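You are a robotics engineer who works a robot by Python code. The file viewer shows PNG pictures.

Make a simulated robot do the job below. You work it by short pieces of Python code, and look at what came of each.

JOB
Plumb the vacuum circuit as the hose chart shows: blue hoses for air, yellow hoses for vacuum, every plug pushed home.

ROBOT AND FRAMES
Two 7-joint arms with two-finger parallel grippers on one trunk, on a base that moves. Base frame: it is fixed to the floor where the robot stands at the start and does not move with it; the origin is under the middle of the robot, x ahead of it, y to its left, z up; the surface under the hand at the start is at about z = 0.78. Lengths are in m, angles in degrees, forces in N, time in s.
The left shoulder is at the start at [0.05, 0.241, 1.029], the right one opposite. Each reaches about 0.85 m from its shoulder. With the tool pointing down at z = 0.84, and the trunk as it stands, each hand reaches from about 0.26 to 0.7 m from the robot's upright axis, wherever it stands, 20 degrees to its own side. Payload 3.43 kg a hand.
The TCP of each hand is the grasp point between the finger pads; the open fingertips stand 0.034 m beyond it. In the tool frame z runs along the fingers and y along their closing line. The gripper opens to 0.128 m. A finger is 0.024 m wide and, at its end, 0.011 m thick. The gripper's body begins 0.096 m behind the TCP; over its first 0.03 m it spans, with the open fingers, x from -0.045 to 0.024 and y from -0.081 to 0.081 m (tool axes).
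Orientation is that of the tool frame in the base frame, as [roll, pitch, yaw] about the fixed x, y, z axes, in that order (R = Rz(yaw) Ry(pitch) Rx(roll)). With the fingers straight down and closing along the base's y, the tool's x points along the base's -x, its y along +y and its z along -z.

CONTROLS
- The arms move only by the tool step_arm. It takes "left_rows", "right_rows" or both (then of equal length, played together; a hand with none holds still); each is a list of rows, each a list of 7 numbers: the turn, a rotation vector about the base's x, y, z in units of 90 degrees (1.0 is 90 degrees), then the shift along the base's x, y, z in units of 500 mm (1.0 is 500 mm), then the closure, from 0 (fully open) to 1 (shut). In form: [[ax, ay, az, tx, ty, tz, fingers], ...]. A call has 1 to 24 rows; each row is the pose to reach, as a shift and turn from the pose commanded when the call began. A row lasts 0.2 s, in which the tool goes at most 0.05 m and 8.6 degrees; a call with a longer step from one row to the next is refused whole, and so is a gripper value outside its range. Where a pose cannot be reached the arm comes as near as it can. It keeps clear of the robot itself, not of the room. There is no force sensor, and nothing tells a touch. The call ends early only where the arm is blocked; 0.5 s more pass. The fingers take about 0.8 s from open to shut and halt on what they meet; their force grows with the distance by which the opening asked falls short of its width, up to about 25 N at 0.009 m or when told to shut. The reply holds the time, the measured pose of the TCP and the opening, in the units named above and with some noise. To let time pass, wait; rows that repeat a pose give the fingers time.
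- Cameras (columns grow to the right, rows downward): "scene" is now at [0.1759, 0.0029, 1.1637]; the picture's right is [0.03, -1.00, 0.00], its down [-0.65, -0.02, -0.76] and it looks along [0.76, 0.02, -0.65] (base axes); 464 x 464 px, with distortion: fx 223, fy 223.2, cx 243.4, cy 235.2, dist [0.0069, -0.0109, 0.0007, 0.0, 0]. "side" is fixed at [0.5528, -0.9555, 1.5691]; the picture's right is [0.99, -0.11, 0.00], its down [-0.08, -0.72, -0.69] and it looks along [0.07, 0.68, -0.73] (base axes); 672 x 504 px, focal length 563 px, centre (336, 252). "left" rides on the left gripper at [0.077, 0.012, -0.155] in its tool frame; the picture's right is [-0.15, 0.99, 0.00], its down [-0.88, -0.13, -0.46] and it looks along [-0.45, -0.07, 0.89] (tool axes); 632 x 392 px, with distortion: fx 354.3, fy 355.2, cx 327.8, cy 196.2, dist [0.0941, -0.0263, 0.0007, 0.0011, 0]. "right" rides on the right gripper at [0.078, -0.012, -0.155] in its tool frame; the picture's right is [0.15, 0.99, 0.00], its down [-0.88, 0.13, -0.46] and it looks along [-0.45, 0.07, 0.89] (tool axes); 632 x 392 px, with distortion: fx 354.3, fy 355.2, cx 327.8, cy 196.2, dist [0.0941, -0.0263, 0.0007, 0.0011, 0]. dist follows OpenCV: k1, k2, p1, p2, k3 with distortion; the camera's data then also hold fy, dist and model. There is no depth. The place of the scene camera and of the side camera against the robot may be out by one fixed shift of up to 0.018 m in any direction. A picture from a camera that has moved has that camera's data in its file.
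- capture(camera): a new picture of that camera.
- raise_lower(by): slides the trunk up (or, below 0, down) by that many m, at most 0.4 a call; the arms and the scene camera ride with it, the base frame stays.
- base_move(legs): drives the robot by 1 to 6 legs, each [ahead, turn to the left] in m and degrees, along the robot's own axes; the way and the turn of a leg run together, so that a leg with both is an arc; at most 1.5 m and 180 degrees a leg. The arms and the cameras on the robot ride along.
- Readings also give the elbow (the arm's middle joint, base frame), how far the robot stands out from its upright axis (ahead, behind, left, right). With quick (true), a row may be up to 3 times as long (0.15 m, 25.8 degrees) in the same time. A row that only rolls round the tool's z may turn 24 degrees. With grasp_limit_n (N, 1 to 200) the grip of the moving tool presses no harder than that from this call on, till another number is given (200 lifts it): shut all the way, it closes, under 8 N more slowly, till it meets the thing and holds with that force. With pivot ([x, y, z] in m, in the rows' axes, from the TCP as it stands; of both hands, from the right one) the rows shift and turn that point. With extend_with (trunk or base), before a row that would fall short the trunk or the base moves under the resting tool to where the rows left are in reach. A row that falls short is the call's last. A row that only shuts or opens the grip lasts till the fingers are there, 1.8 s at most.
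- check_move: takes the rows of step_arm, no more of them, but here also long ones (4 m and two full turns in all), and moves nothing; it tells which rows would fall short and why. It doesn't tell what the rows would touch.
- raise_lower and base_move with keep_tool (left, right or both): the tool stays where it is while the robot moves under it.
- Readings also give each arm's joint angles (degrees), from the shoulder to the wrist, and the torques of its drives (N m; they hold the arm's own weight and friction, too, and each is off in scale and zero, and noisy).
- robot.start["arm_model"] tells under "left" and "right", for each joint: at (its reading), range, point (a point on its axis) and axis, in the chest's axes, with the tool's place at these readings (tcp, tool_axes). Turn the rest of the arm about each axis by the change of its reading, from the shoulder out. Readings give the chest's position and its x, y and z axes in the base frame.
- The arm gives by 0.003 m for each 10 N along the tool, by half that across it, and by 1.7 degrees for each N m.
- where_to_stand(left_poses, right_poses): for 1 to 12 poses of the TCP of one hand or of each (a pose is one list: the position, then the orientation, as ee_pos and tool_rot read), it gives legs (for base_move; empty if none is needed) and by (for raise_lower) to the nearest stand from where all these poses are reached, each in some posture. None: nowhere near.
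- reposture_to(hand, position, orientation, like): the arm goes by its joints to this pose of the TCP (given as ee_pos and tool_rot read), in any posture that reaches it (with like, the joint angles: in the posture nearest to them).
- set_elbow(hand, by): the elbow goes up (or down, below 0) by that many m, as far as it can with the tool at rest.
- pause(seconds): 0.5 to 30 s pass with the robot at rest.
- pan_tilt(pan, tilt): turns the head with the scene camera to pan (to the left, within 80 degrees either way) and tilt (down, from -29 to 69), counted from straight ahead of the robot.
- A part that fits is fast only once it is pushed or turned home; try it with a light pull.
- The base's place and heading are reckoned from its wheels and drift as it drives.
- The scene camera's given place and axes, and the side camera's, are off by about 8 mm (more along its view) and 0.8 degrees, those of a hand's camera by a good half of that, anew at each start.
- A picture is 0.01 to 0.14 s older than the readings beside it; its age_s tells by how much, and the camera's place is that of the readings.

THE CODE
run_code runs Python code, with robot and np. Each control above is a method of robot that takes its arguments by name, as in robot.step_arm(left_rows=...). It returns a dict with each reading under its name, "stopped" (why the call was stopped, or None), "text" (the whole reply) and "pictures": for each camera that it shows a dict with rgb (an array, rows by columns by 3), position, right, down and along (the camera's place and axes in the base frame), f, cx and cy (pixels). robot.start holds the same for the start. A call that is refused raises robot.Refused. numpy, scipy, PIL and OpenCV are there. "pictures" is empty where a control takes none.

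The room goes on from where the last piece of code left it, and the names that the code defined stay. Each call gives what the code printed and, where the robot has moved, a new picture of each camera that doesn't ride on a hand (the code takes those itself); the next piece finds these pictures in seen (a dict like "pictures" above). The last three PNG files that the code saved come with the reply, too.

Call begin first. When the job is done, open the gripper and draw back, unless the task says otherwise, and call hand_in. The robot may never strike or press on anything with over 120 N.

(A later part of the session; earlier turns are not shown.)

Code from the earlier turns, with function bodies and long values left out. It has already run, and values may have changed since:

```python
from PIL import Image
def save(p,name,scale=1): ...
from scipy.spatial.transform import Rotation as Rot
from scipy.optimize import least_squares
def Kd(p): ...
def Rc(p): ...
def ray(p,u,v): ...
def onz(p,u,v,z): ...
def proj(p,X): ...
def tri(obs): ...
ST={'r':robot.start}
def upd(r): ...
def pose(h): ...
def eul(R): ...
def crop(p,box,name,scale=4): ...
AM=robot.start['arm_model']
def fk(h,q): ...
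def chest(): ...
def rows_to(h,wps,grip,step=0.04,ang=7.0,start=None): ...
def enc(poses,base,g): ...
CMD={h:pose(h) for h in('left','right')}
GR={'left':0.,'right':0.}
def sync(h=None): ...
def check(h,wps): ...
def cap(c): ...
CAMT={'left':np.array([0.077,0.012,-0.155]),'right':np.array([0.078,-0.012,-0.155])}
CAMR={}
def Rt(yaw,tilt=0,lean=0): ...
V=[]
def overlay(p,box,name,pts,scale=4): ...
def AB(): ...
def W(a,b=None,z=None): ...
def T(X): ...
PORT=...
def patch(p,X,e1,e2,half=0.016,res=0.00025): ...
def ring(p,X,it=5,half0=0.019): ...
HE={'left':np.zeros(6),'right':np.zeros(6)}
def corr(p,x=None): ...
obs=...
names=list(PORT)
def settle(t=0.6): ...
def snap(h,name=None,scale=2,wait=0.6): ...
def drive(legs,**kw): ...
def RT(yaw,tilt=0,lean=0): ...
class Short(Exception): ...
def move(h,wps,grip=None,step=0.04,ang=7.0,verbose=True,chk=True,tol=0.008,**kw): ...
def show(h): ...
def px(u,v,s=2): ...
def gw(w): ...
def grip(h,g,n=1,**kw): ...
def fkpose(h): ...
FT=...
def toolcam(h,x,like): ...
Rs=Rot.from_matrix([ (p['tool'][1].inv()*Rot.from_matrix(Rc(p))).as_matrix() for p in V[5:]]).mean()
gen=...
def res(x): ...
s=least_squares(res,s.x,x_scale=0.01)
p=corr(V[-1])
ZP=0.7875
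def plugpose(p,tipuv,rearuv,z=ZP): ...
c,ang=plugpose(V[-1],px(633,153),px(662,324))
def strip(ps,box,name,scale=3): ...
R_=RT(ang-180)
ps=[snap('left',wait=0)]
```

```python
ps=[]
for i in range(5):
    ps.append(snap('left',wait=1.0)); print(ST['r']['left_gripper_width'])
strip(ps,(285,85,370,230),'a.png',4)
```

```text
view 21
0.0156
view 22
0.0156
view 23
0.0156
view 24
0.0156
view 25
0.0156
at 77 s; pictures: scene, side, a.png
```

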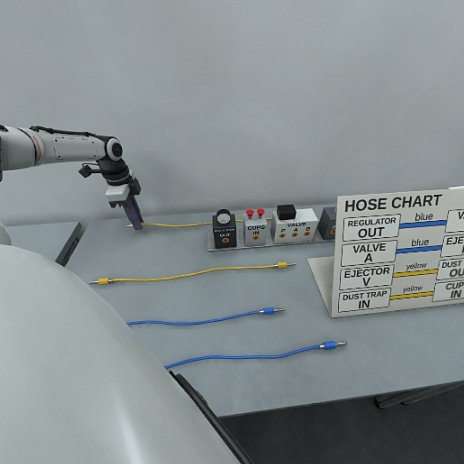

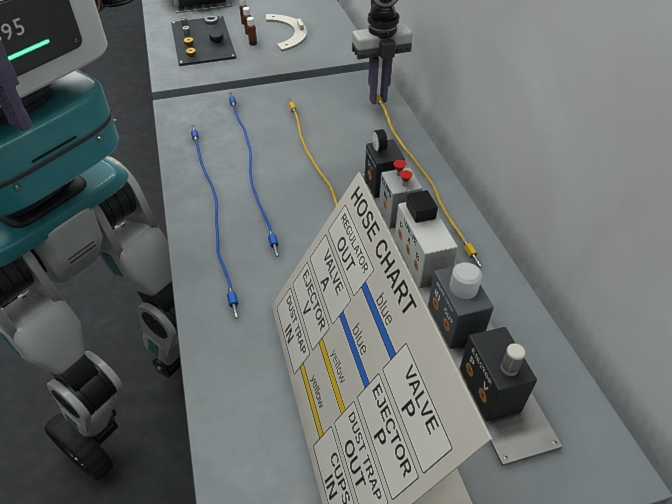

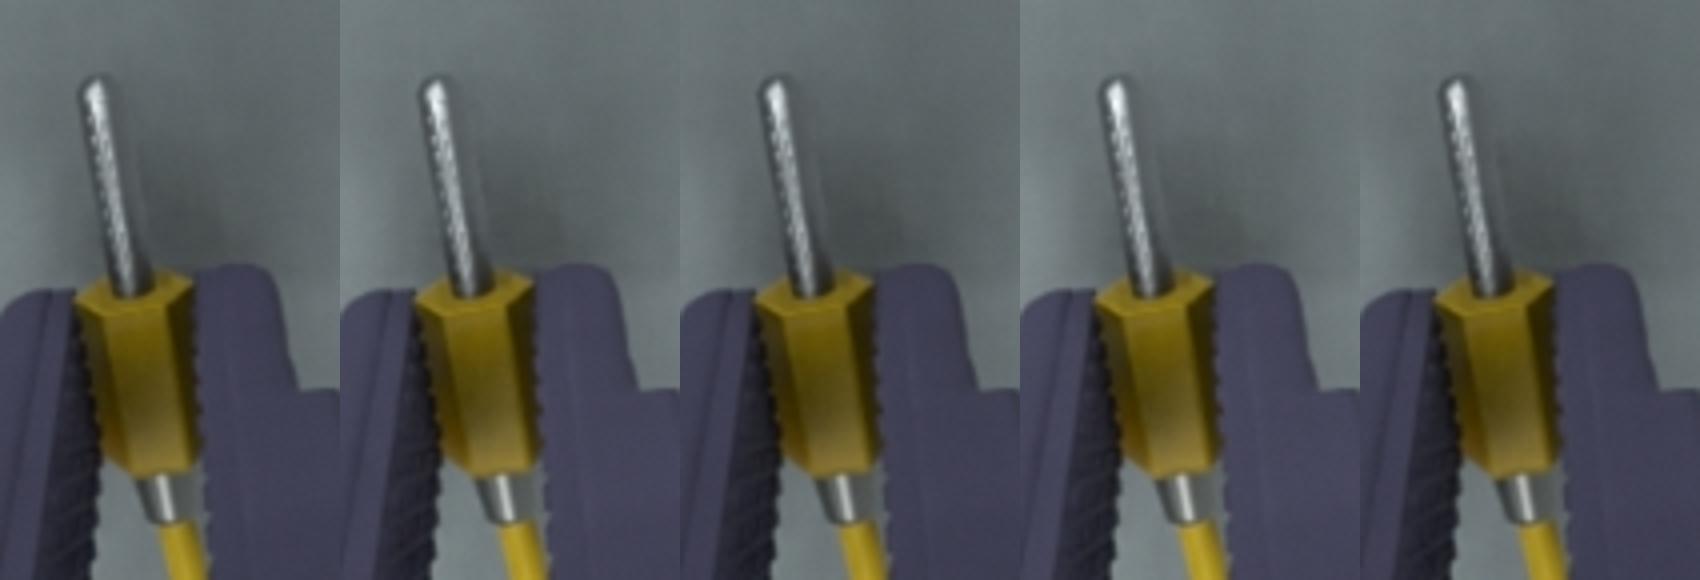

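```python
ps=[]
for z,bb in ((0.855,0.12),(0.87,0.122),(0.885,0.126),(0.90,0.13),(0.92,0.135)):
    move('left',(W(c[0]-0.005,bb,z),R_),step=0.006); ps.append(snap('left',wait=0))
    if ST['r']['left_gripper_width']<0.005: break
strip(ps,(285,85,370,230),'a.png',4)
```

```text
left t 77.8 T [0.8257 0.1213 0.8553] w 0.0156 err mm [-0.7  1.3  0.3] deg [ 0.3  0.1 -0. ] q [102.7, 90.3, -126.6, 61.2, 101.7, -69.3, -69.2] elb [0.555 0.192 1.195]
view 26
left t 78.8 T [0.8253 0.1212 0.8698] w 0.0156 err mm [-1.1 -0.8 -0.2] deg [ 0.3  0.1 -0. ] q [104.4, 91.8, -123.8, 62.3, 98.6, -72.8, -68.6] elb [0.547 0.2   1.193]
view 27
left t 79.7 T [0.8263 0.1259 0.8854] w 0.0156 err mm [-0.1 -0.1  0.4] deg [ 0.3  0.1 -0. ] q [105.6, 93.0, -121.1, 62.6, 96.3, -76.0, -68.9] elb [0.545 0.205 1.194]
view 28
left t 80.8 T [0.8264 0.1306 0.899 ] w 0.0156 err mm [-0.1  0.6 -1. ] deg [ 0.3  0.1 -0. ] q [106.7, 94.0, -118.5, 62.9, 94.1, -79.1, -69.2] elb [0.543 0.206 1.192]
view 29
left t 82.0 T [0.8264 0.1351 0.9215] w 0.0156 err mm [-0.1  0.1  1.5] deg [0.3 0.1 0.1] q [108.0, 95.2, -114.7, 63.4, 91.3, -83.3, -69.5] elb [0.54  0.213 1.193]
view 30
at 82 s; pictures: scene, side, a.png
```

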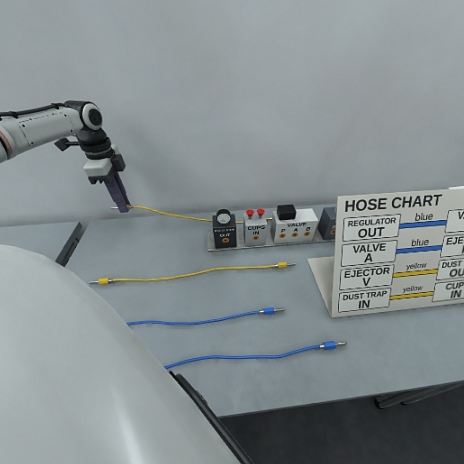

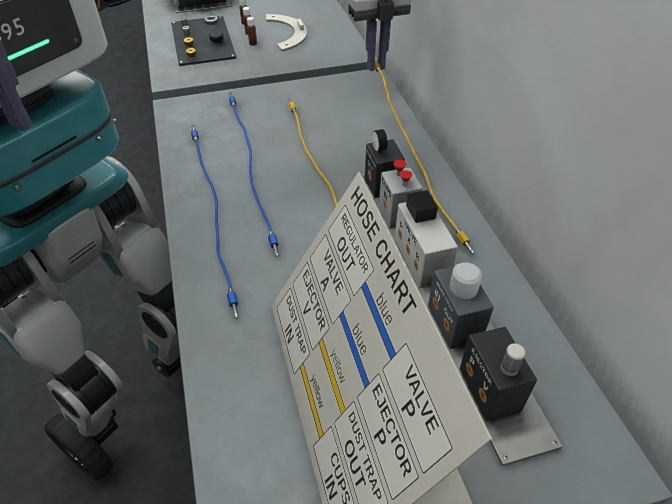

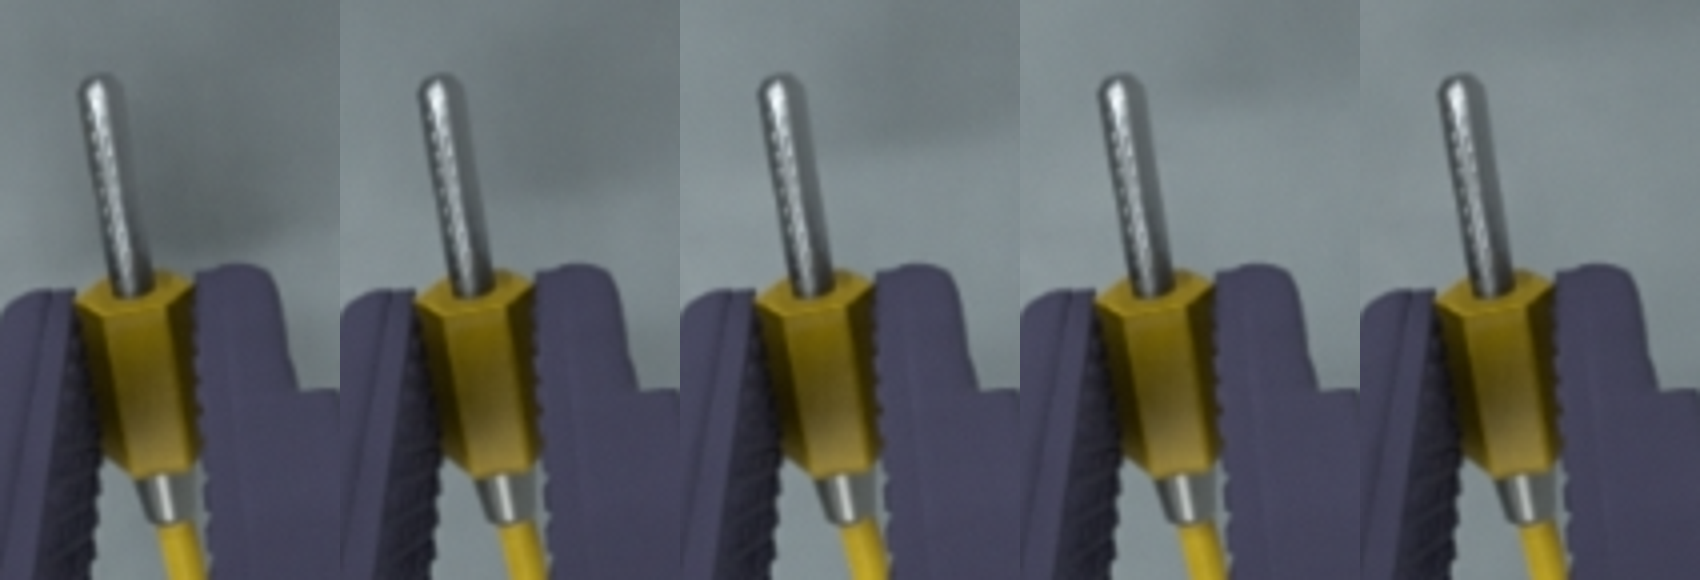

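```python
def chk(h,wps):
    c=robot.check_move(**{h+'_rows':enc([(np.array(p,float),R) for p,R in wps],CMD[h],GR[h])}); return c['text']
for L in (30,50,70,90):
  for yw in (-90,-120):
    w=[(W(0.76,0.18,1.02),RT(-90,0,10)),(W(0.68,0.18,1.18),RT(-90,0,L*0.6)),(W(0.64,0.10,1.34),RT((yw-90)/2,0,L)),(W(0.60,-0.10,1.35),RT(yw,0,L))]
    print(L,yw,chk('left',w)[:230])
```

```text
30 -90 every row is in reach
30 -120 every row is in reach
50 -90 every row is in reach
50 -120 every row is in reach
70 -90 every row is in reach
70 -120 every row is in reach
90 -90 left hand would fall short: row 3, 4 (row 3: joint 4 at its end (1 is at the shoulder); short by 0.092 m and 18.0 degrees; the last pose is in reach with the trunk moved by -0.05 m; with extend_with the robot looks for a place fro
90 -120 left hand would fall short: row 4 (row 4: joint 4 at its end (1 is at the shoulder); short by 0.19 m and 15.0 degrees; the last pose is in reach with the trunk moved by -0.1 m; with extend_with the robot looks for a place from whi
at 82 s; pictures: scene, side
```

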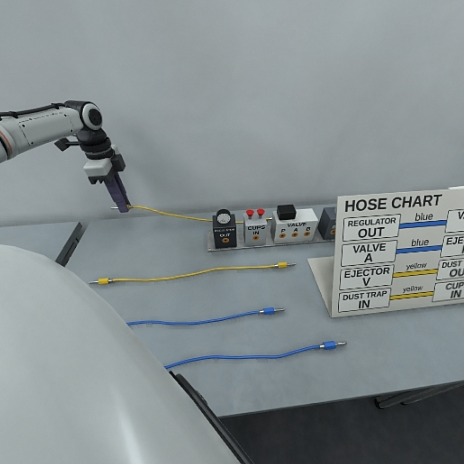

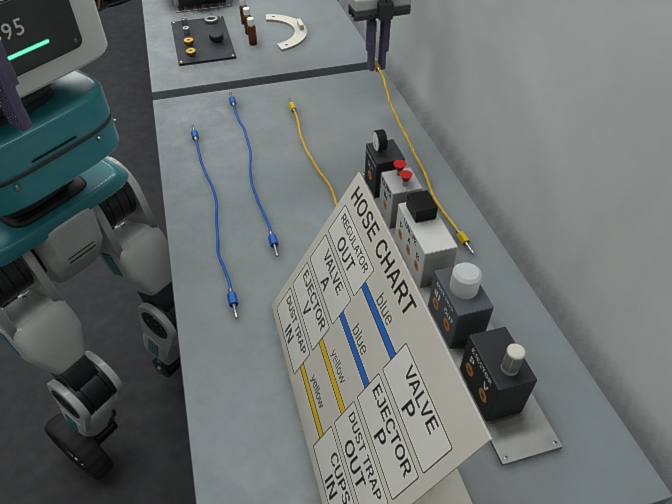

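```python
upd(robot.pan_tilt(pan=55,tilt=35))
move('left',[(W(0.81,0.23,0.98),RT(-90,0,8)),(W(0.79,0.26,1.13),RT(-90,0,20))],step=0.01,ang=2)
p=snap('left','a.png')
```

```text
left t 89.6 T [0.7905 0.2606 1.1314] w 0.0156 err mm [0.5 0.6 1.4] deg [ 0.2 -0.2 -0.3] q [103.1, 114.0, -64.9, 77.9, 71.6, -104.6, -83.0] elb [0.459 0.28  1.186]
view 31
at 90 s; pictures: scene, side, a.png
```

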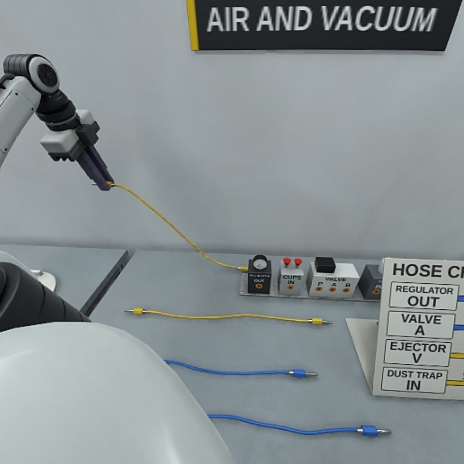

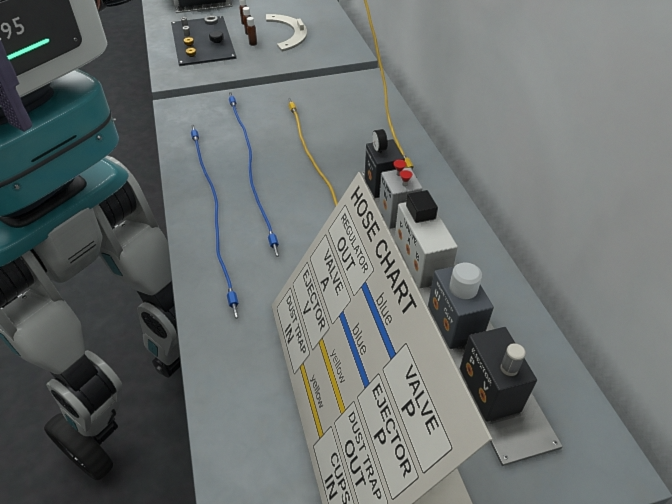

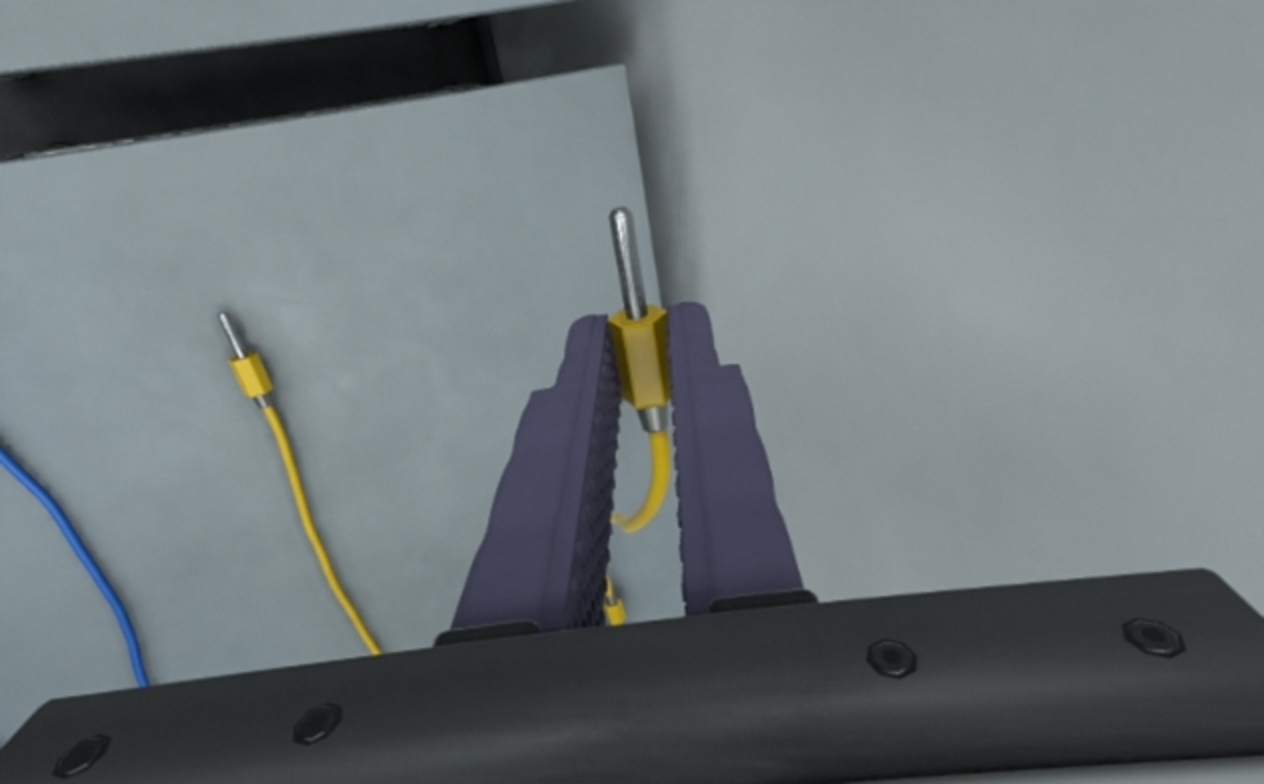

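```python
move('left',[(W(0.76,0.25,1.25),RT(-90,0,35)),(W(0.72,0.22,1.35),RT(-90,0,45))],step=0.01,ang=2)
settle(1.0)
```

```text
left t 95.8 T [0.7196 0.2188 1.3505] w 0.0156 err mm [-0.4 -1.2  0.5] deg [ 0.3  0.  -0. ] q [70.8, 128.0, -21.3, 91.8, 88.5, -100.3, -70.4] elb [0.39  0.299 1.279]
at 97 s; pictures: scene, side
```

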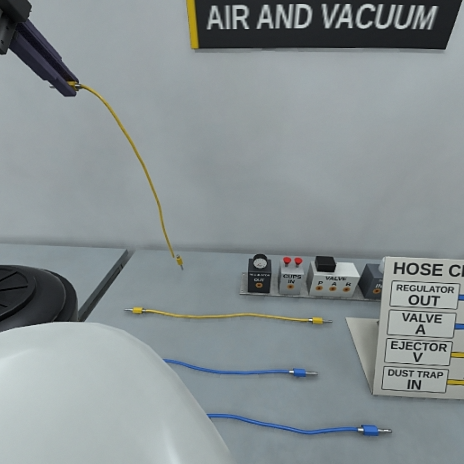

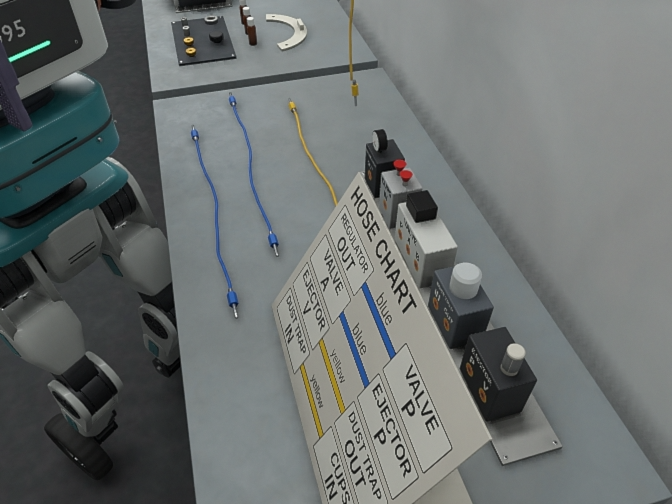

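```python
X,e=tri([(seen['scene'],183,270),(seen['side'],356,106)]); print(T(X),e)
for a_,b_ in ((0.56,-0.08),(0.56,-0.05),(0.58,-0.05)):
    print(chk('left',[(W(0.62,0.12,1.35),RT(-90,0,45)),(W(a_,b_,1.33),RT(-90,0,45)),(W(a_,b_+0.05,1.22),RT(-90,0,40)),(W(0.56,0.12,1.05),RT(-90,0,15)),(W(0.56,0.2,0.83),RT(-90,0,0))])[:200])
```

```text
[0.7491 0.086  0.8364] [array([0.2, 0.7]), array([ 0.5, -0.9])]
left hand would fall short: row 4, 5 (row 4: joint 4 at its end (1 is at the shoulder); short by 0.217 m and 23.0 degrees; another posture of the arm reaches the last pose; with extend_with the robot 
left hand would fall short: row 4, 5 (row 4: joint 4 at its end (1 is at the shoulder); short by 0.21 m and 25.0 degrees; another posture of the arm reaches the last pose; with extend_with the robot l
left hand would fall short: row 4, 5 (row 4: joint 4 at its end (1 is at the shoulder); short by 0.176 m and 21.0 degrees; another posture of the arm reaches the last pose; with extend_with the robot
at 100 s; pictures: scene, side
```

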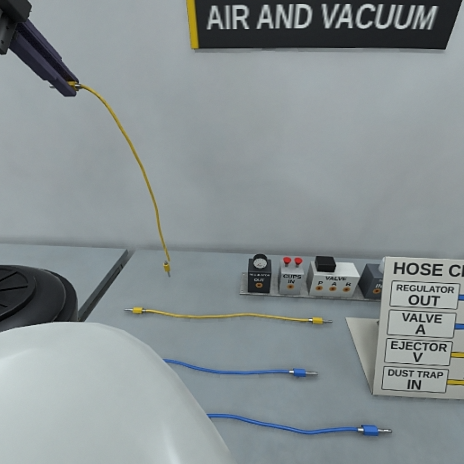

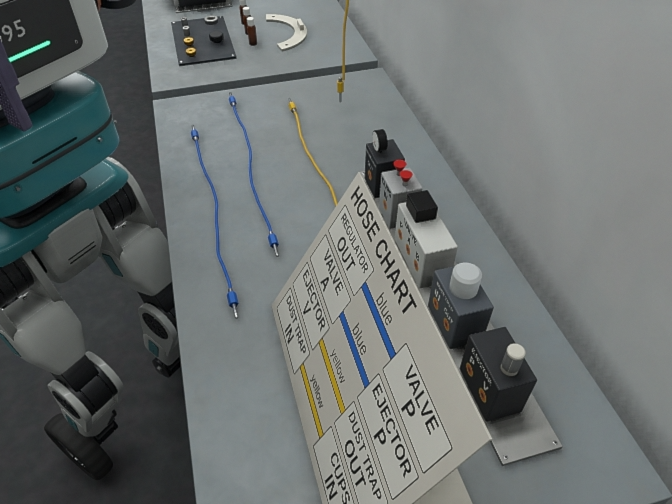

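```python
move('left',[(W(0.62,0.12,1.35),RT(-90,0,45)),(W(0.58,0.02,1.35),RT(-90,0,45))],step=0.008,ang=2)
drive([[0,40]],keep_tool='left'); show('left')
upd(robot.pan_tilt(pan=15,tilt=40))
print(chk('left',[(W(0.545,-0.10,1.33),RT(-90,0,45)),(W(0.545,-0.05,1.22),RT(-90,0,40)),(W(0.55,0.10,1.05),RT(-90,0,15)),(W(0.555,0.2,0.83),RT(-90,0,0))])[:300])
```

```text
left t 111.0 T [0.5803 0.0206 1.3501] w 0.0156 err mm [0.3 0.6 0.1] deg [ 0.3  0.  -0. ] q [50.7, 136.8, 7.4, 120.9, 112.5, -103.2, -27.1] elb [0.359 0.269 1.362]
None [0.0986, -0.0904, -1.4]
table frame [ 0.0834 -0.1046  0.    ] -10.323846358637407
left t 118.3 T [0.5798 0.0256 1.3495] w 0.0156 err mm [0. 0. 0.] deg [0. 0. 0.] q [-7.1, 147.1, 48.4, 104.4, 113.6, -73.6, -27.1] elb [0.25  0.269 1.468]
left hand would fall short: row 1, 2 (row 1: joint 2 at its end (1 is at the shoulder); short by 0.068 m and 0.0 degrees; another posture of the arm reaches the last pose; with extend_with the robot looks for a place from which the rows are in reach)
at 120 s; pictures: scene, side
```

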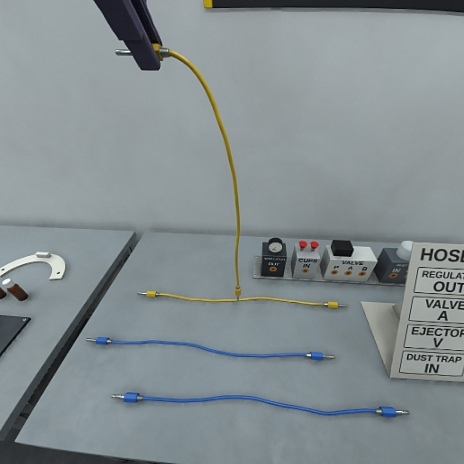

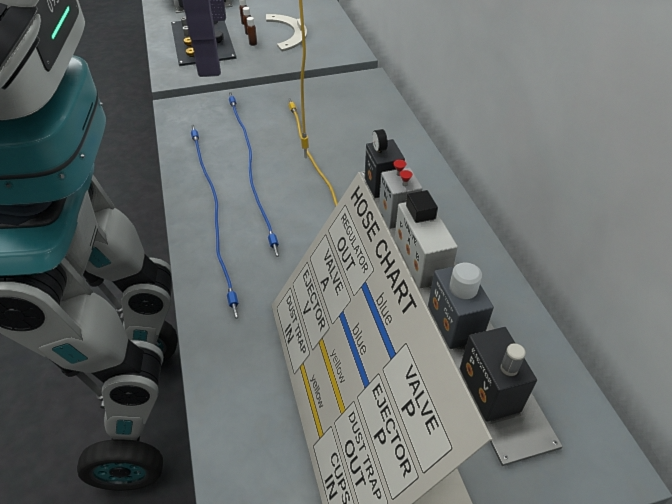

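```python
def ik(h,p,R,q0,elb=None,ch=None,wq=1e-4):
    c,A=ch if ch else chest(); pl_=A.T@(np.array(p)-c); Rl=A.T@R.as_matrix()
    lo,hi=np.array(AM[h]['range']).T; q0=np.clip(q0,lo+0.1,hi-0.1)
    def f(q):
        pp,RR,P=fk(h,q)
        r=[(pp-pl_),Rot.from_matrix(RR@Rl.T).as_rotvec()*0.3,np.radians(q-q0)*wq]
        if elb is not None: r.append((P[3]-A.T@(elb-c))*0.01)
        return np.concatenate(r)
    s=least_squares(f,q0,bounds=(lo,hi),x_scale=50,max_nfev=60)
    pp,RR,P=fk(h,s.x)
    return s.x,np.linalg.norm(s.fun[:6]),P@A.T+c
rng=np.random.default_rng(0)
lo,hi=np.array(AM['left']['range']).T
out=[]
for i in range(40):
    q,e,P=ik('left',*CMD['left'],rng.uniform(lo,hi))
    if e<1e-3: out.append((q,T(P[3])))
for q,e in sorted(out,key=lambda x:x[1][2]): print(q.round(0),e.round(2))
```

```text
[122.  40. -66. 104. -99. 115. 158.] [0.41 0.27 1.34]
[122.  40. -66. 104. -99. 115. 158.] [0.41 0.27 1.34]
[ -58.  140.  114.  104.   81. -115.  -22.] [0.41 0.27 1.34]
[ 122.   40.  -66.  104.   81. -115.  -22.] [0.41 0.27 1.34]
[ 122.   40.  -66.  104.   81. -115.  -22.] [0.41 0.27 1.34]
[ 122.   40.  -66.  104.   81. -115.  -22.] [0.41 0.27 1.34]
[ 122.   40.  -66.  104.   81. -115.  -22.] [0.41 0.27 1.34]
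[ 129.   42.  -75.  104.   85. -109.  -21.] [0.39 0.28 1.36]
[ 130.   42.  -76.  104.   86. -109.  -21.] [0.39 0.28 1.36]
[-35. 137.  85. 104.  94. -97. -21.] [0.35 0.29 1.4 ]
[146.  43. -96. 104. -85.  97. 159.] [0.35 0.29 1.4 ]
[-26. 139.  73. 104. -80.  90. 158.] [0.32 0.29 1.42]
[-21. 140.  67. 104. -77.  86. 157.] [0.3  0.29 1.43]
[-14. 143.  57. 104. -72.  80. 155.] [0.28 0.28 1.45]
[-13. 143.  56. 104. -72.  79. 155.] [0.27 0.28 1.45]
[-10. 145.  52. 104. -69.  76. 154.] [0.26 0.28 1.46]
[ 170.   35. -128.  104.  -69.   76.  154.] [0.26 0.28 1.46]
[ -8. 147.  49. 104. 113. -74. -27.] [0.25 0.27 1.47]
[ -7. 147.  48. 104. -67.  73. 153.] [0.25 0.27 1.47]
at 120 s; pictures: none, as the robot has not moved
```

```python
r=upd(robot.set_elbow(hand='left',by=-0.07)); show('left')
for b0 in (-0.2,-0.15,-0.1):
  for L in (45,60):
    print(b0,L,chk('left',[(W(0.545,b0,1.33),RT(-90,0,L)),(W(0.545,b0+0.05,1.22),RT(-90,0,L-10)),(W(0.55,0.05,1.05),RT(-90,0,15)),(W(0.555,0.2,0.83),RT(-90,0,0))])[:200])
```

```text
left t 121.8 T [0.5802 0.026  1.3492] w 0.0156 err mm [ 0.4  0.4 -0.3] deg [-0.1  0.1  0.1] q [-34.4, 137.4, 84.7, 104.5, 94.7, -97.1, -21.1] elb [0.345 0.293 1.4  ]
-0.2 45 left hand would fall short: row 1, 2, 3 (row 1: joint 2 at its end (1 is at the shoulder); short by 0.17 m and 0.0 degrees; another posture of the arm reaches the last pose; with extend_with the robot
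-0.2 60 left hand would fall short: row 1, 2, 3 (row 1: joint 2 at its end (1 is at the shoulder); short by 0.165 m and 11.0 degrees; another posture of the arm reaches the last pose; with extend_with the rob
-0.15 45 left hand would fall short: row 1, 2, 3 (row 1: joint 2 at its end (1 is at the shoulder); short by 0.12 m and 0.0 degrees; another posture of the arm reaches the last pose; with extend_with the robot
-0.15 60 left hand would fall short: row 1, 2, 3 (row 1: joint 2 at its end (1 is at the shoulder); short by 0.113 m and 10.0 degrees; another posture of the arm reaches the last pose; with extend_with the rob
-0.1 45 left hand would fall short: row 1, 2 (row 1: joint 2 at its end (1 is at the shoulder); short by 0.068 m and 0.0 degrees; another posture of the arm reaches the last pose; with extend_with the robot l
-0.1 60 left hand would fall short: row 1, 2 (row 1: joint 2 at its end (1 is at the shoulder); short by 0.058 m and 7.0 degrees; another posture of the arm reaches the last pose; with extend_with the robot l
at 122 s; pictures: scene, side
```

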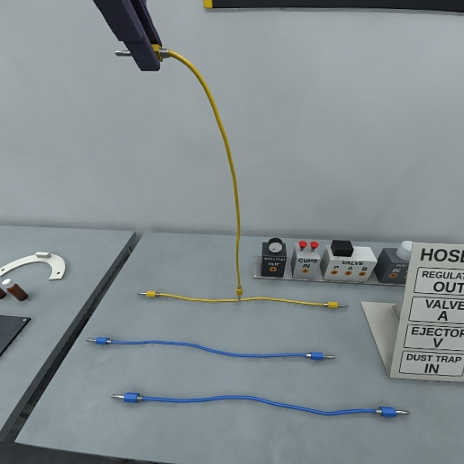

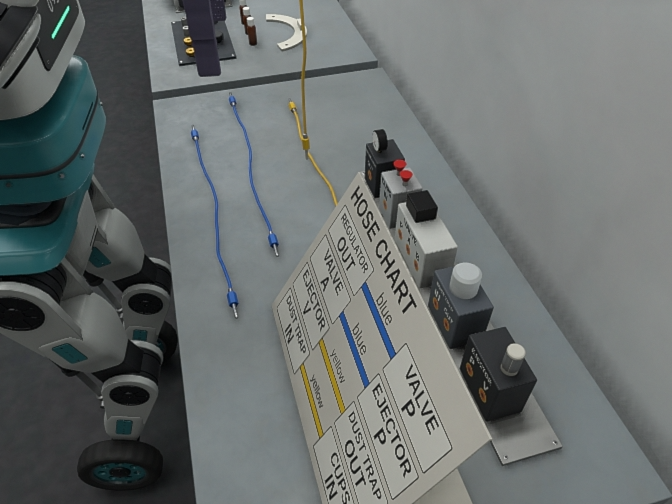

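```python
move('left',[(W(0.56,0.0,1.35),RT(-80,0,45))],step=0.008,ang=2)
drive([[0,-18]]); show('left'); settle(1.5)
for zz in (1.10,1.15):
  print(chk('left',[(W(0.54,-0.17,1.33),RT(-92,0,45)),(W(0.545,-0.10,1.22),RT(-90,0,35)),(W(0.55,0.0,zz),RT(-90,0,20)),(W(0.555,0.12,0.95),RT(-90,0,5)),(W(0.555,0.2,0.83),RT(-90,0,0))])[:200])
```

```text
left t 125.3 T [ 0.5581 -0.0014  1.3503] w 0.0156 err mm [-1.9 -1.4  0.3] deg [ 0.2  0.1 -0.1] q [-32.9, 146.1, 84.0, 102.4, 96.2, -102.4, -8.4] elb [0.349 0.254 1.425]
None [0.0992, -0.0876, -19.4]
table frame [ 0.0844 -0.1019  0.    ] -28.323846358637404
left t 127.9 T [ 0.5675 -0.1549  1.35  ] w 0.0156 err mm [0. 0. 0.] deg [0. 0. 0.] q [-32.8, 146.1, 84.0, 102.2, 96.2, -102.4, -8.5] elb [0.446 0.153 1.428]
left hand would fall short: row 1 (row 1: joint 2 at its end (1 is at the shoulder); short by 0.032 m and 5.0 degrees; another posture of the arm reaches the last pose; with extend_with the robot look
left hand would fall short: row 1 (row 1: joint 2 at its end (1 is at the shoulder); short by 0.032 m and 5.0 degrees; another posture of the arm reaches the last pose; with extend_with the robot look
at 129 s; pictures: scene, side
```

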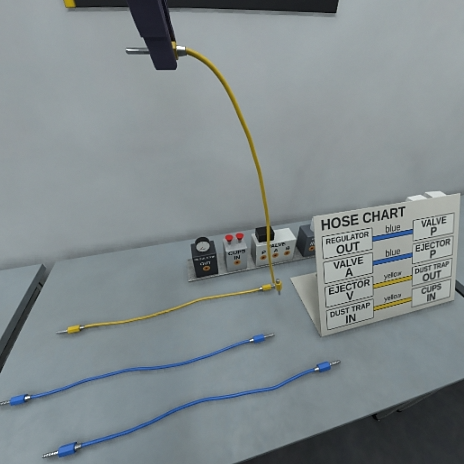

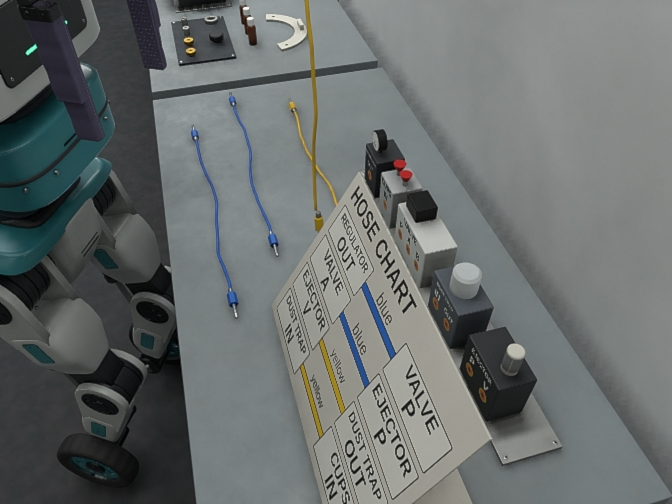

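```python
settle(6)
def yellow_tip(p,box):
    im=p['rgb'].astype(float); m=(im[...,0]-im[...,2]>45)&(im[...,1]-im[...,2]>30)
    return m
s_=cap('scene'); d_=cap('side'); crop(s_,(220,230,340,350),'a.png',6); crop(d_,(260,150,380,270),'b.png',6)
```

```text
at 139 s; pictures: scene, side, a.png, b.png
```

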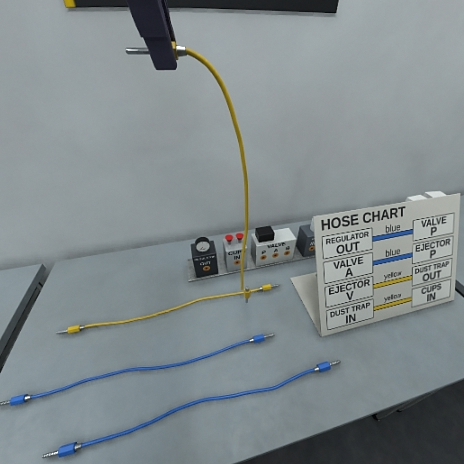

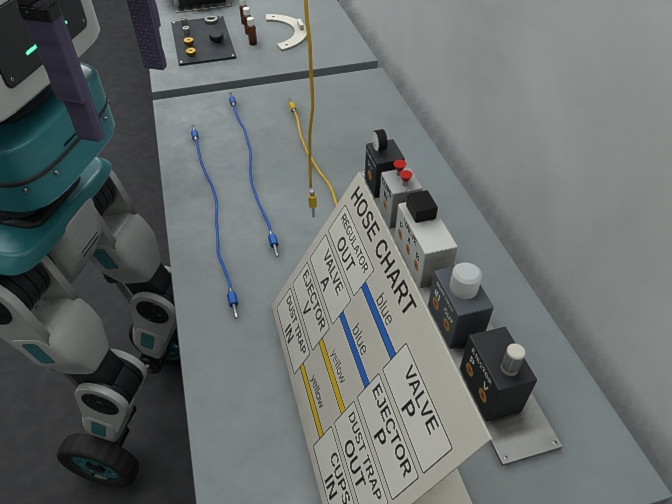

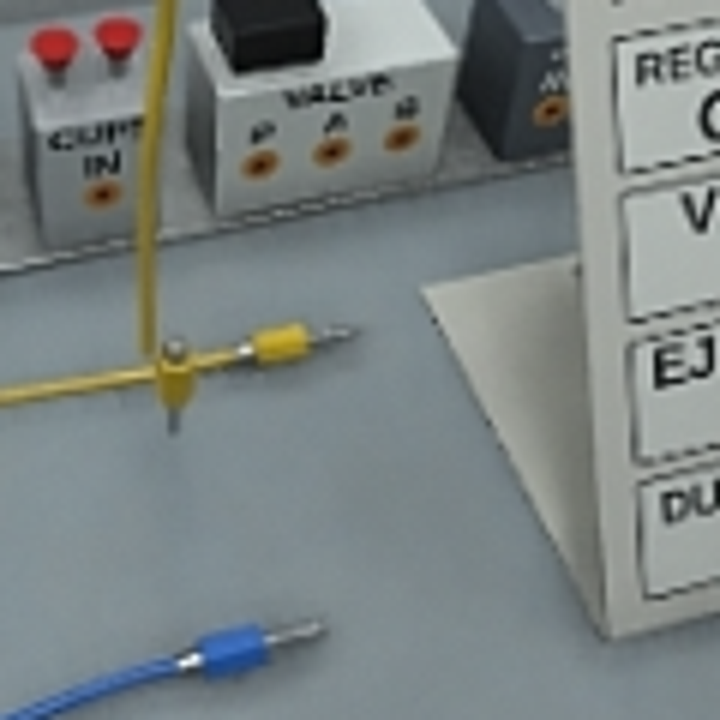

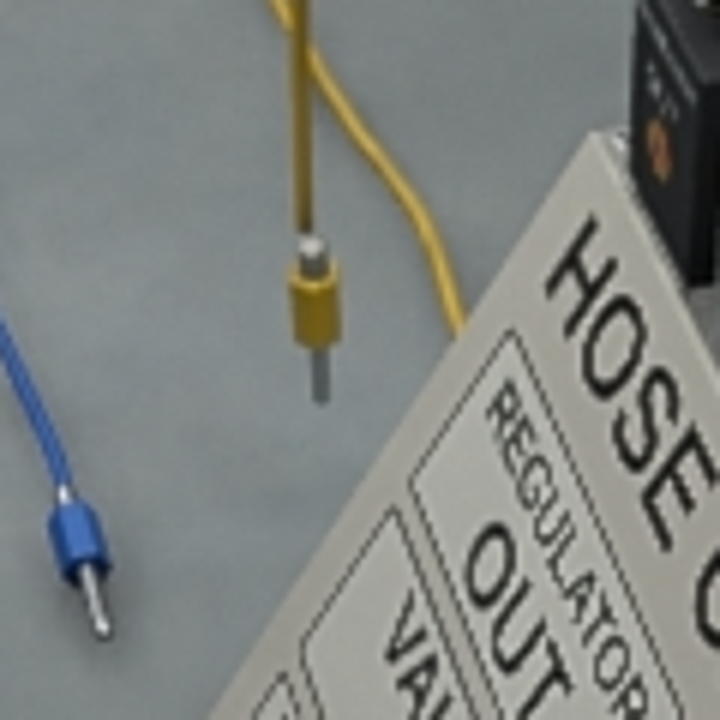

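```python
move('left',[(W(0.565,-0.15,1.27),RT(-95,0,42)),(W(0.56,-0.11,1.18),RT(-92,0,32))],step=0.012,ang=2)
```

```text
left t 146.0 T [ 0.5594 -0.1101  1.1813] w 0.0156 err mm [-0.6 -0.1  1.3] deg [0.3 0.  0.1] q [-42.9, 134.6, 75.9, 123.5, 96.6, -95.8, 8.8] elb [0.483 0.189 1.368]
at 146 s; pictures: scene, side
```

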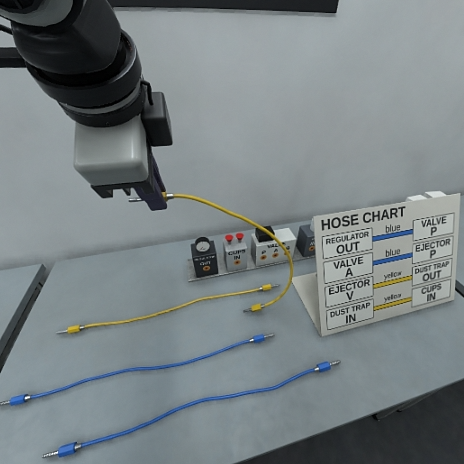

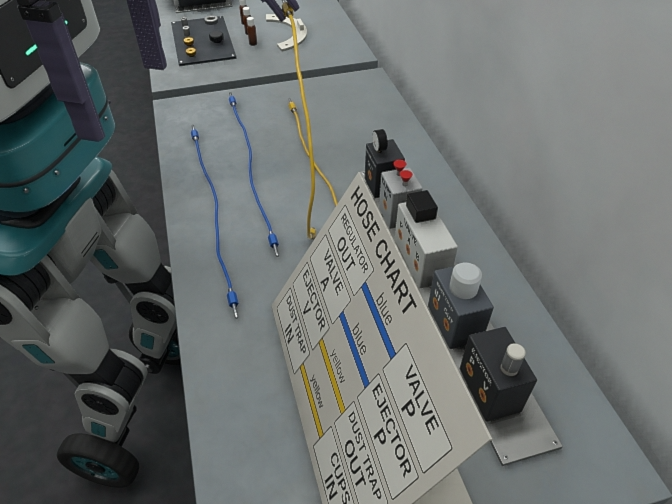

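```python
move('left',[(W(0.565,-0.14,1.26),RT(-95,0,42)),(W(0.565,-0.13,1.29),RT(-95,0,42))],step=0.01,ang=2)
move('left',[(W(0.565,-0.03,1.275),RT(-92,0,40))],step=0.01,ang=2)
```

```text
left t 149.0 T [ 0.5649 -0.1318  1.2913] w 0.0156 err mm [-0.1 -1.8  1.3] deg [-0.  -0.  -0.1] q [-34.5, 140.9, 80.9, 112.9, 97.0, -100.8, -0.1] elb [0.455 0.172 1.41 ]
left t 151.7 T [ 0.5643 -0.0315  1.2737] w 0.0156 err mm [-0.7 -1.5 -1.3] deg [ 0.4 -0.2 -0.1] q [-20.6, 124.7, 69.1, 123.8, 101.0, -100.8, -5.5] elb [0.425 0.263 1.381]
at 152 s; pictures: scene, side
```

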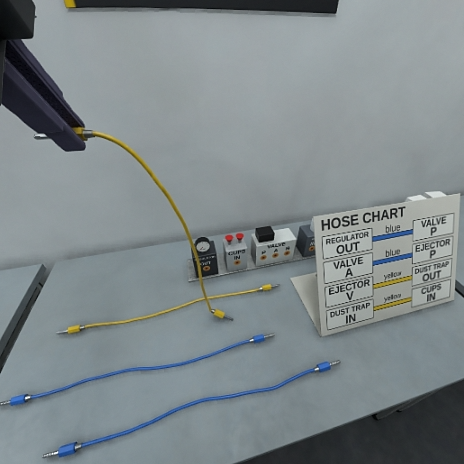

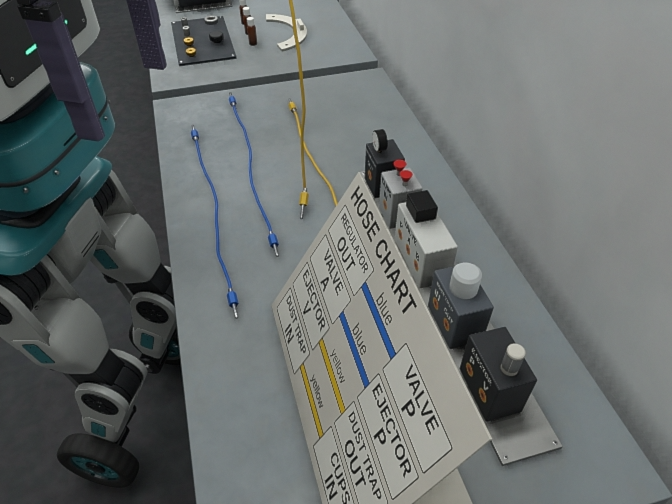

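```python
move('left',[(W(0.562,-0.05,1.16),RT(-92,0,25)),(W(0.56,-0.03,1.04),RT(-90,0,12))],step=0.012,ang=2)
```

```text
left t 158.8 T [ 0.5608 -0.0292  1.0407] w 0.0156 err mm [0.8 0.8 0.7] deg [-0.   0.  -0.1] q [-44.0, 116.6, 52.7, 128.9, 95.9, -81.7, -2.2] elb [0.472 0.266 1.304]
at 159 s; pictures: scene, side
```

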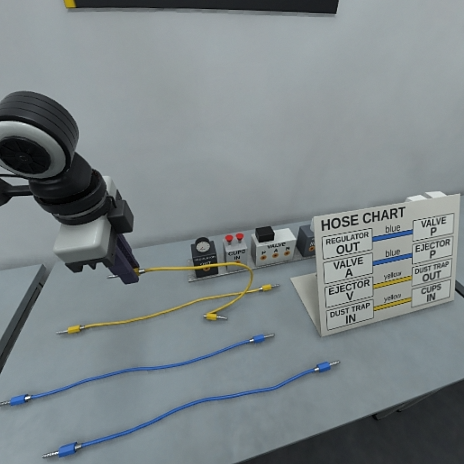

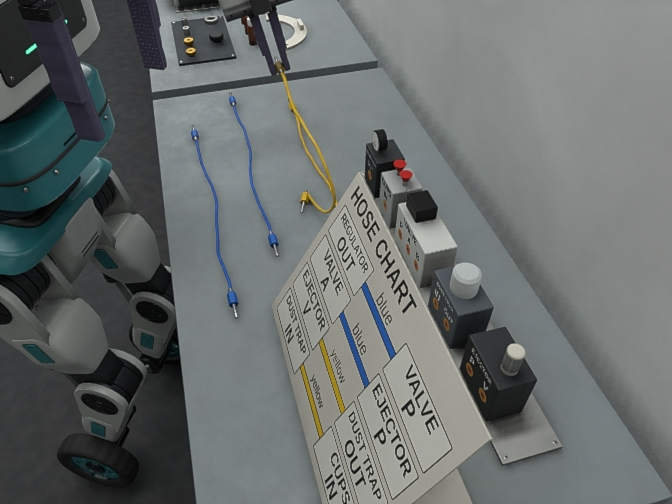

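```python
move('left',[(W(0.56,0.12,1.0),RT(-90,0,5)),(W(0.555,0.22,0.92),RT(-90,0,0))],step=0.012,ang=2)
```

```text
left t 164.1 T [0.5564 0.2205 0.9221] w 0.0156 err mm [1.4 0.5 2.1] deg [ 0.4 -0.1  0.2] q [-46.0, 62.3, 52.1, 119.4, 74.2, -101.4, -54.7] elb [0.304 0.373 1.104]
at 164 s; pictures: scene, side
```

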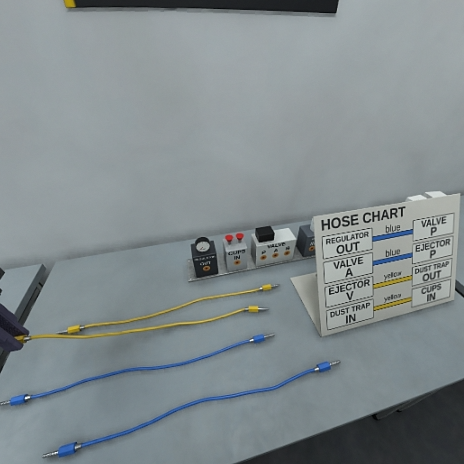

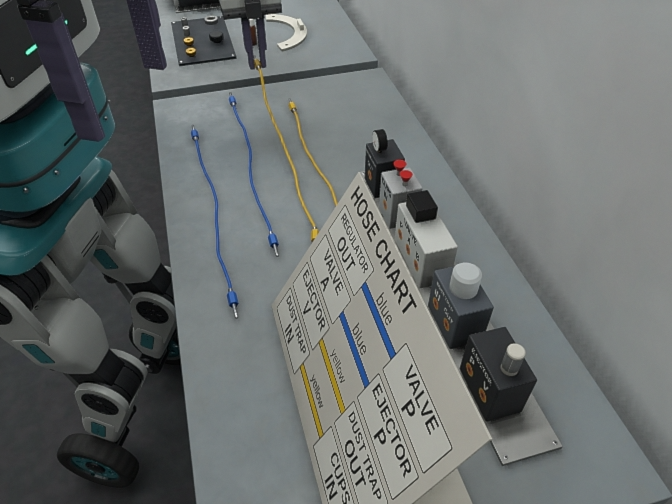

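```python
move('left',[(W(0.555,0.232,0.85),RT(-90,0,0)),(W(0.555,0.235,0.816),RT(-90,0,0))],step=0.01,ang=2)
grip('left',gw(0.04)); 
move('left',[(W(0.555,0.235,0.93),RT(-90,0,0))],step=0.02)
snap('left','a.png')
```

```text
left t 166.9 T [0.5557 0.2352 0.8165] w 0.0156 err mm [0.7 0.2 0.5] deg [ 0.4 -0.1  0.1] q [-46.8, 59.9, 35.6, 111.5, 65.2, -84.1, -58.8] elb [0.291 0.372 1.092]
left t 167.6 T [0.5554 0.2354 0.8164] w 0.0395 err mm [0.4 0.4 0.4] deg [ 0.1 -0.3 -0. ] q [-46.8, 59.8, 35.8, 111.4, 65.4, -84.0, -59.1] elb [0.292 0.371 1.091]
left t 169.3 T [0.5558 0.2338 0.9303] w 0.0395 err mm [ 0.8 -1.2  0.3] deg [ 0.1 -0.3 -0. ] q [-47.6, 61.7, 56.4, 118.3, 75.4, -103.1, -57.4] elb [0.296 0.374 1.104]
view 32
at 170 s; pictures: scene, side, a.png
```

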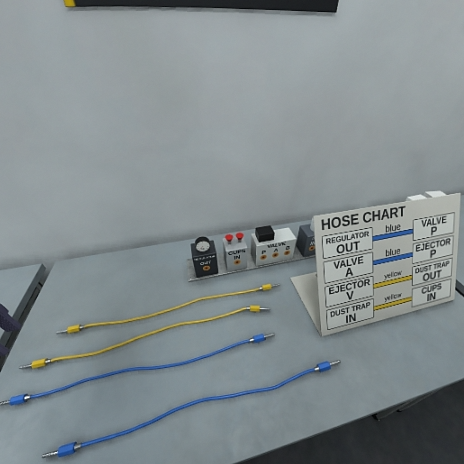

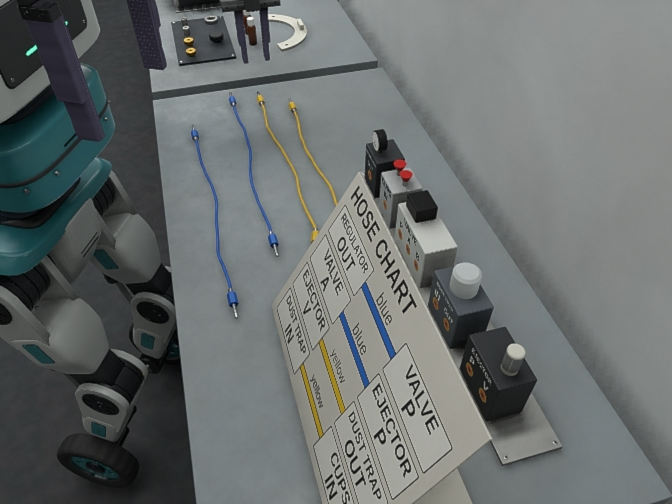

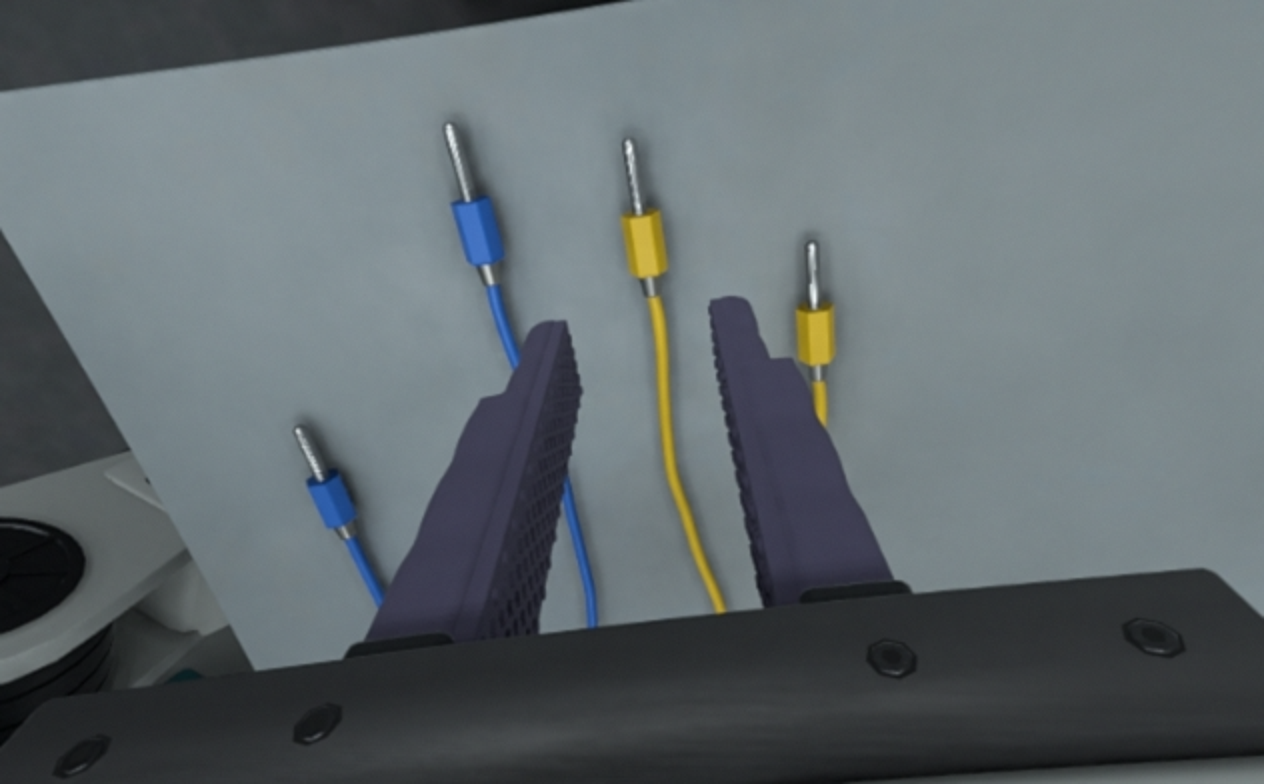

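```python
def rel(p,R):
    x,y,hd=ST['r']['robot x, y, heading']; Z=Rot.from_euler('z',hd,degrees=True)
    return Z.apply(p)+[x,y,0], Z*R
def repost(h,p,R,like=None):
    kw={} if like is None else dict(like=[float(x) for x in like])
    r=upd(robot.reposture_to(hand=h,position=[float(x) for x in p],orientation=eul(R),**kw)); print(r['stopped'])
    settle(0.5); CMD[h]=(np.array(p,float),R); show(h)
    if np.linalg.norm(pose(h)[0]-p)>0.006: sync(h); raise Short('repost')
move('left',[(W(0.58,0.18,1.02),RT(-80,0,15))])
repost('left',*rel([0.42,0.16,1.18],Rt(-40)),like=[127,34,-103,99,121,-93,22])
drive([[-0.07,0],[0,-61.7],[0.25,0]])
```

```text
left t 171.0 T [0.5807 0.1787 1.0204] w 0.0395 err mm [ 0.7 -1.3  0.4] deg [ 0.3 -0.1 -0.2] q [-39.8, 69.1, 61.1, 130.2, 75.7, -107.3, -33.2] elb [0.341 0.371 1.124]
None
left t 177.8 T [ 0.5302 -0.1605  1.1797] w 0.0395 err mm [ 0.2 -0.1 -0.3] deg [-0.1 -0.1 -0.1] q [132.3, 35.7, -106.3, 97.2, 124.5, -95.7, 18.3] elb [0.496 0.135 1.374]
None [0.0705, -0.3193, -81.1]
table frame [ 0.02   -0.3269  0.    ] -90.0238463586374
at 184 s; pictures: scene, side
```

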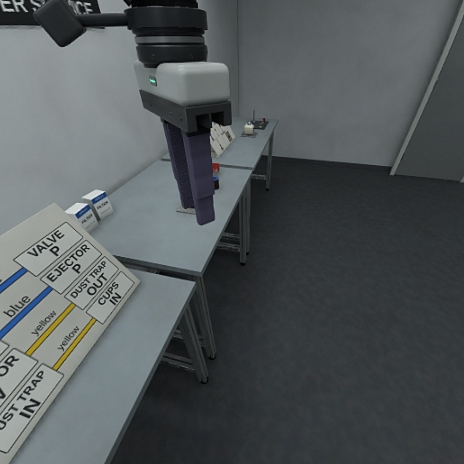

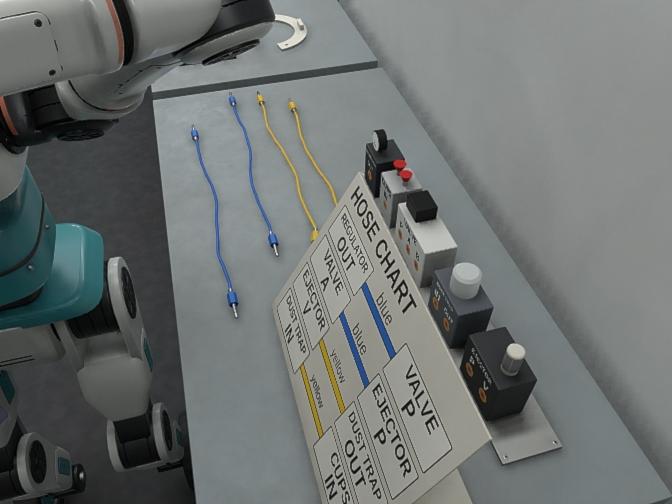

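```python
drive([[0,90.2],[0.13,0]])
upd(robot.pan_tilt(pan=0,tilt=48)); show('left'); show('right')
s_=cap('scene'); overlay(s_,(100,100,400,330),'a.png',{k:W(X) for k,X in PORT.items()})
```

```text
None [0.204, -0.3033, 6.1]
table frame [ 0.1494 -0.3316  0.    ] -2.8238463586374074
left t 191.4 T [ 0.5803 -0.1906  1.1799] w 0.0395 err mm [-0.1  0.   0. ] deg [0. 0. 0.] q [132.1, 35.7, -106.2, 97.1, 124.3, -95.7, 18.3] elb [0.423 0.059 1.374]
right t 191.4 T [ 0.5344 -0.5527  1.2727] w 0.1278 err mm [0. 0. 0.] deg [0. 0. 0.] q [132.0, 39.0, -90.2, 89.7, -55.2, 115.1, -121.3] elb [ 0.371 -0.764  1.374]
at 191 s; pictures: scene, side, a.png
```

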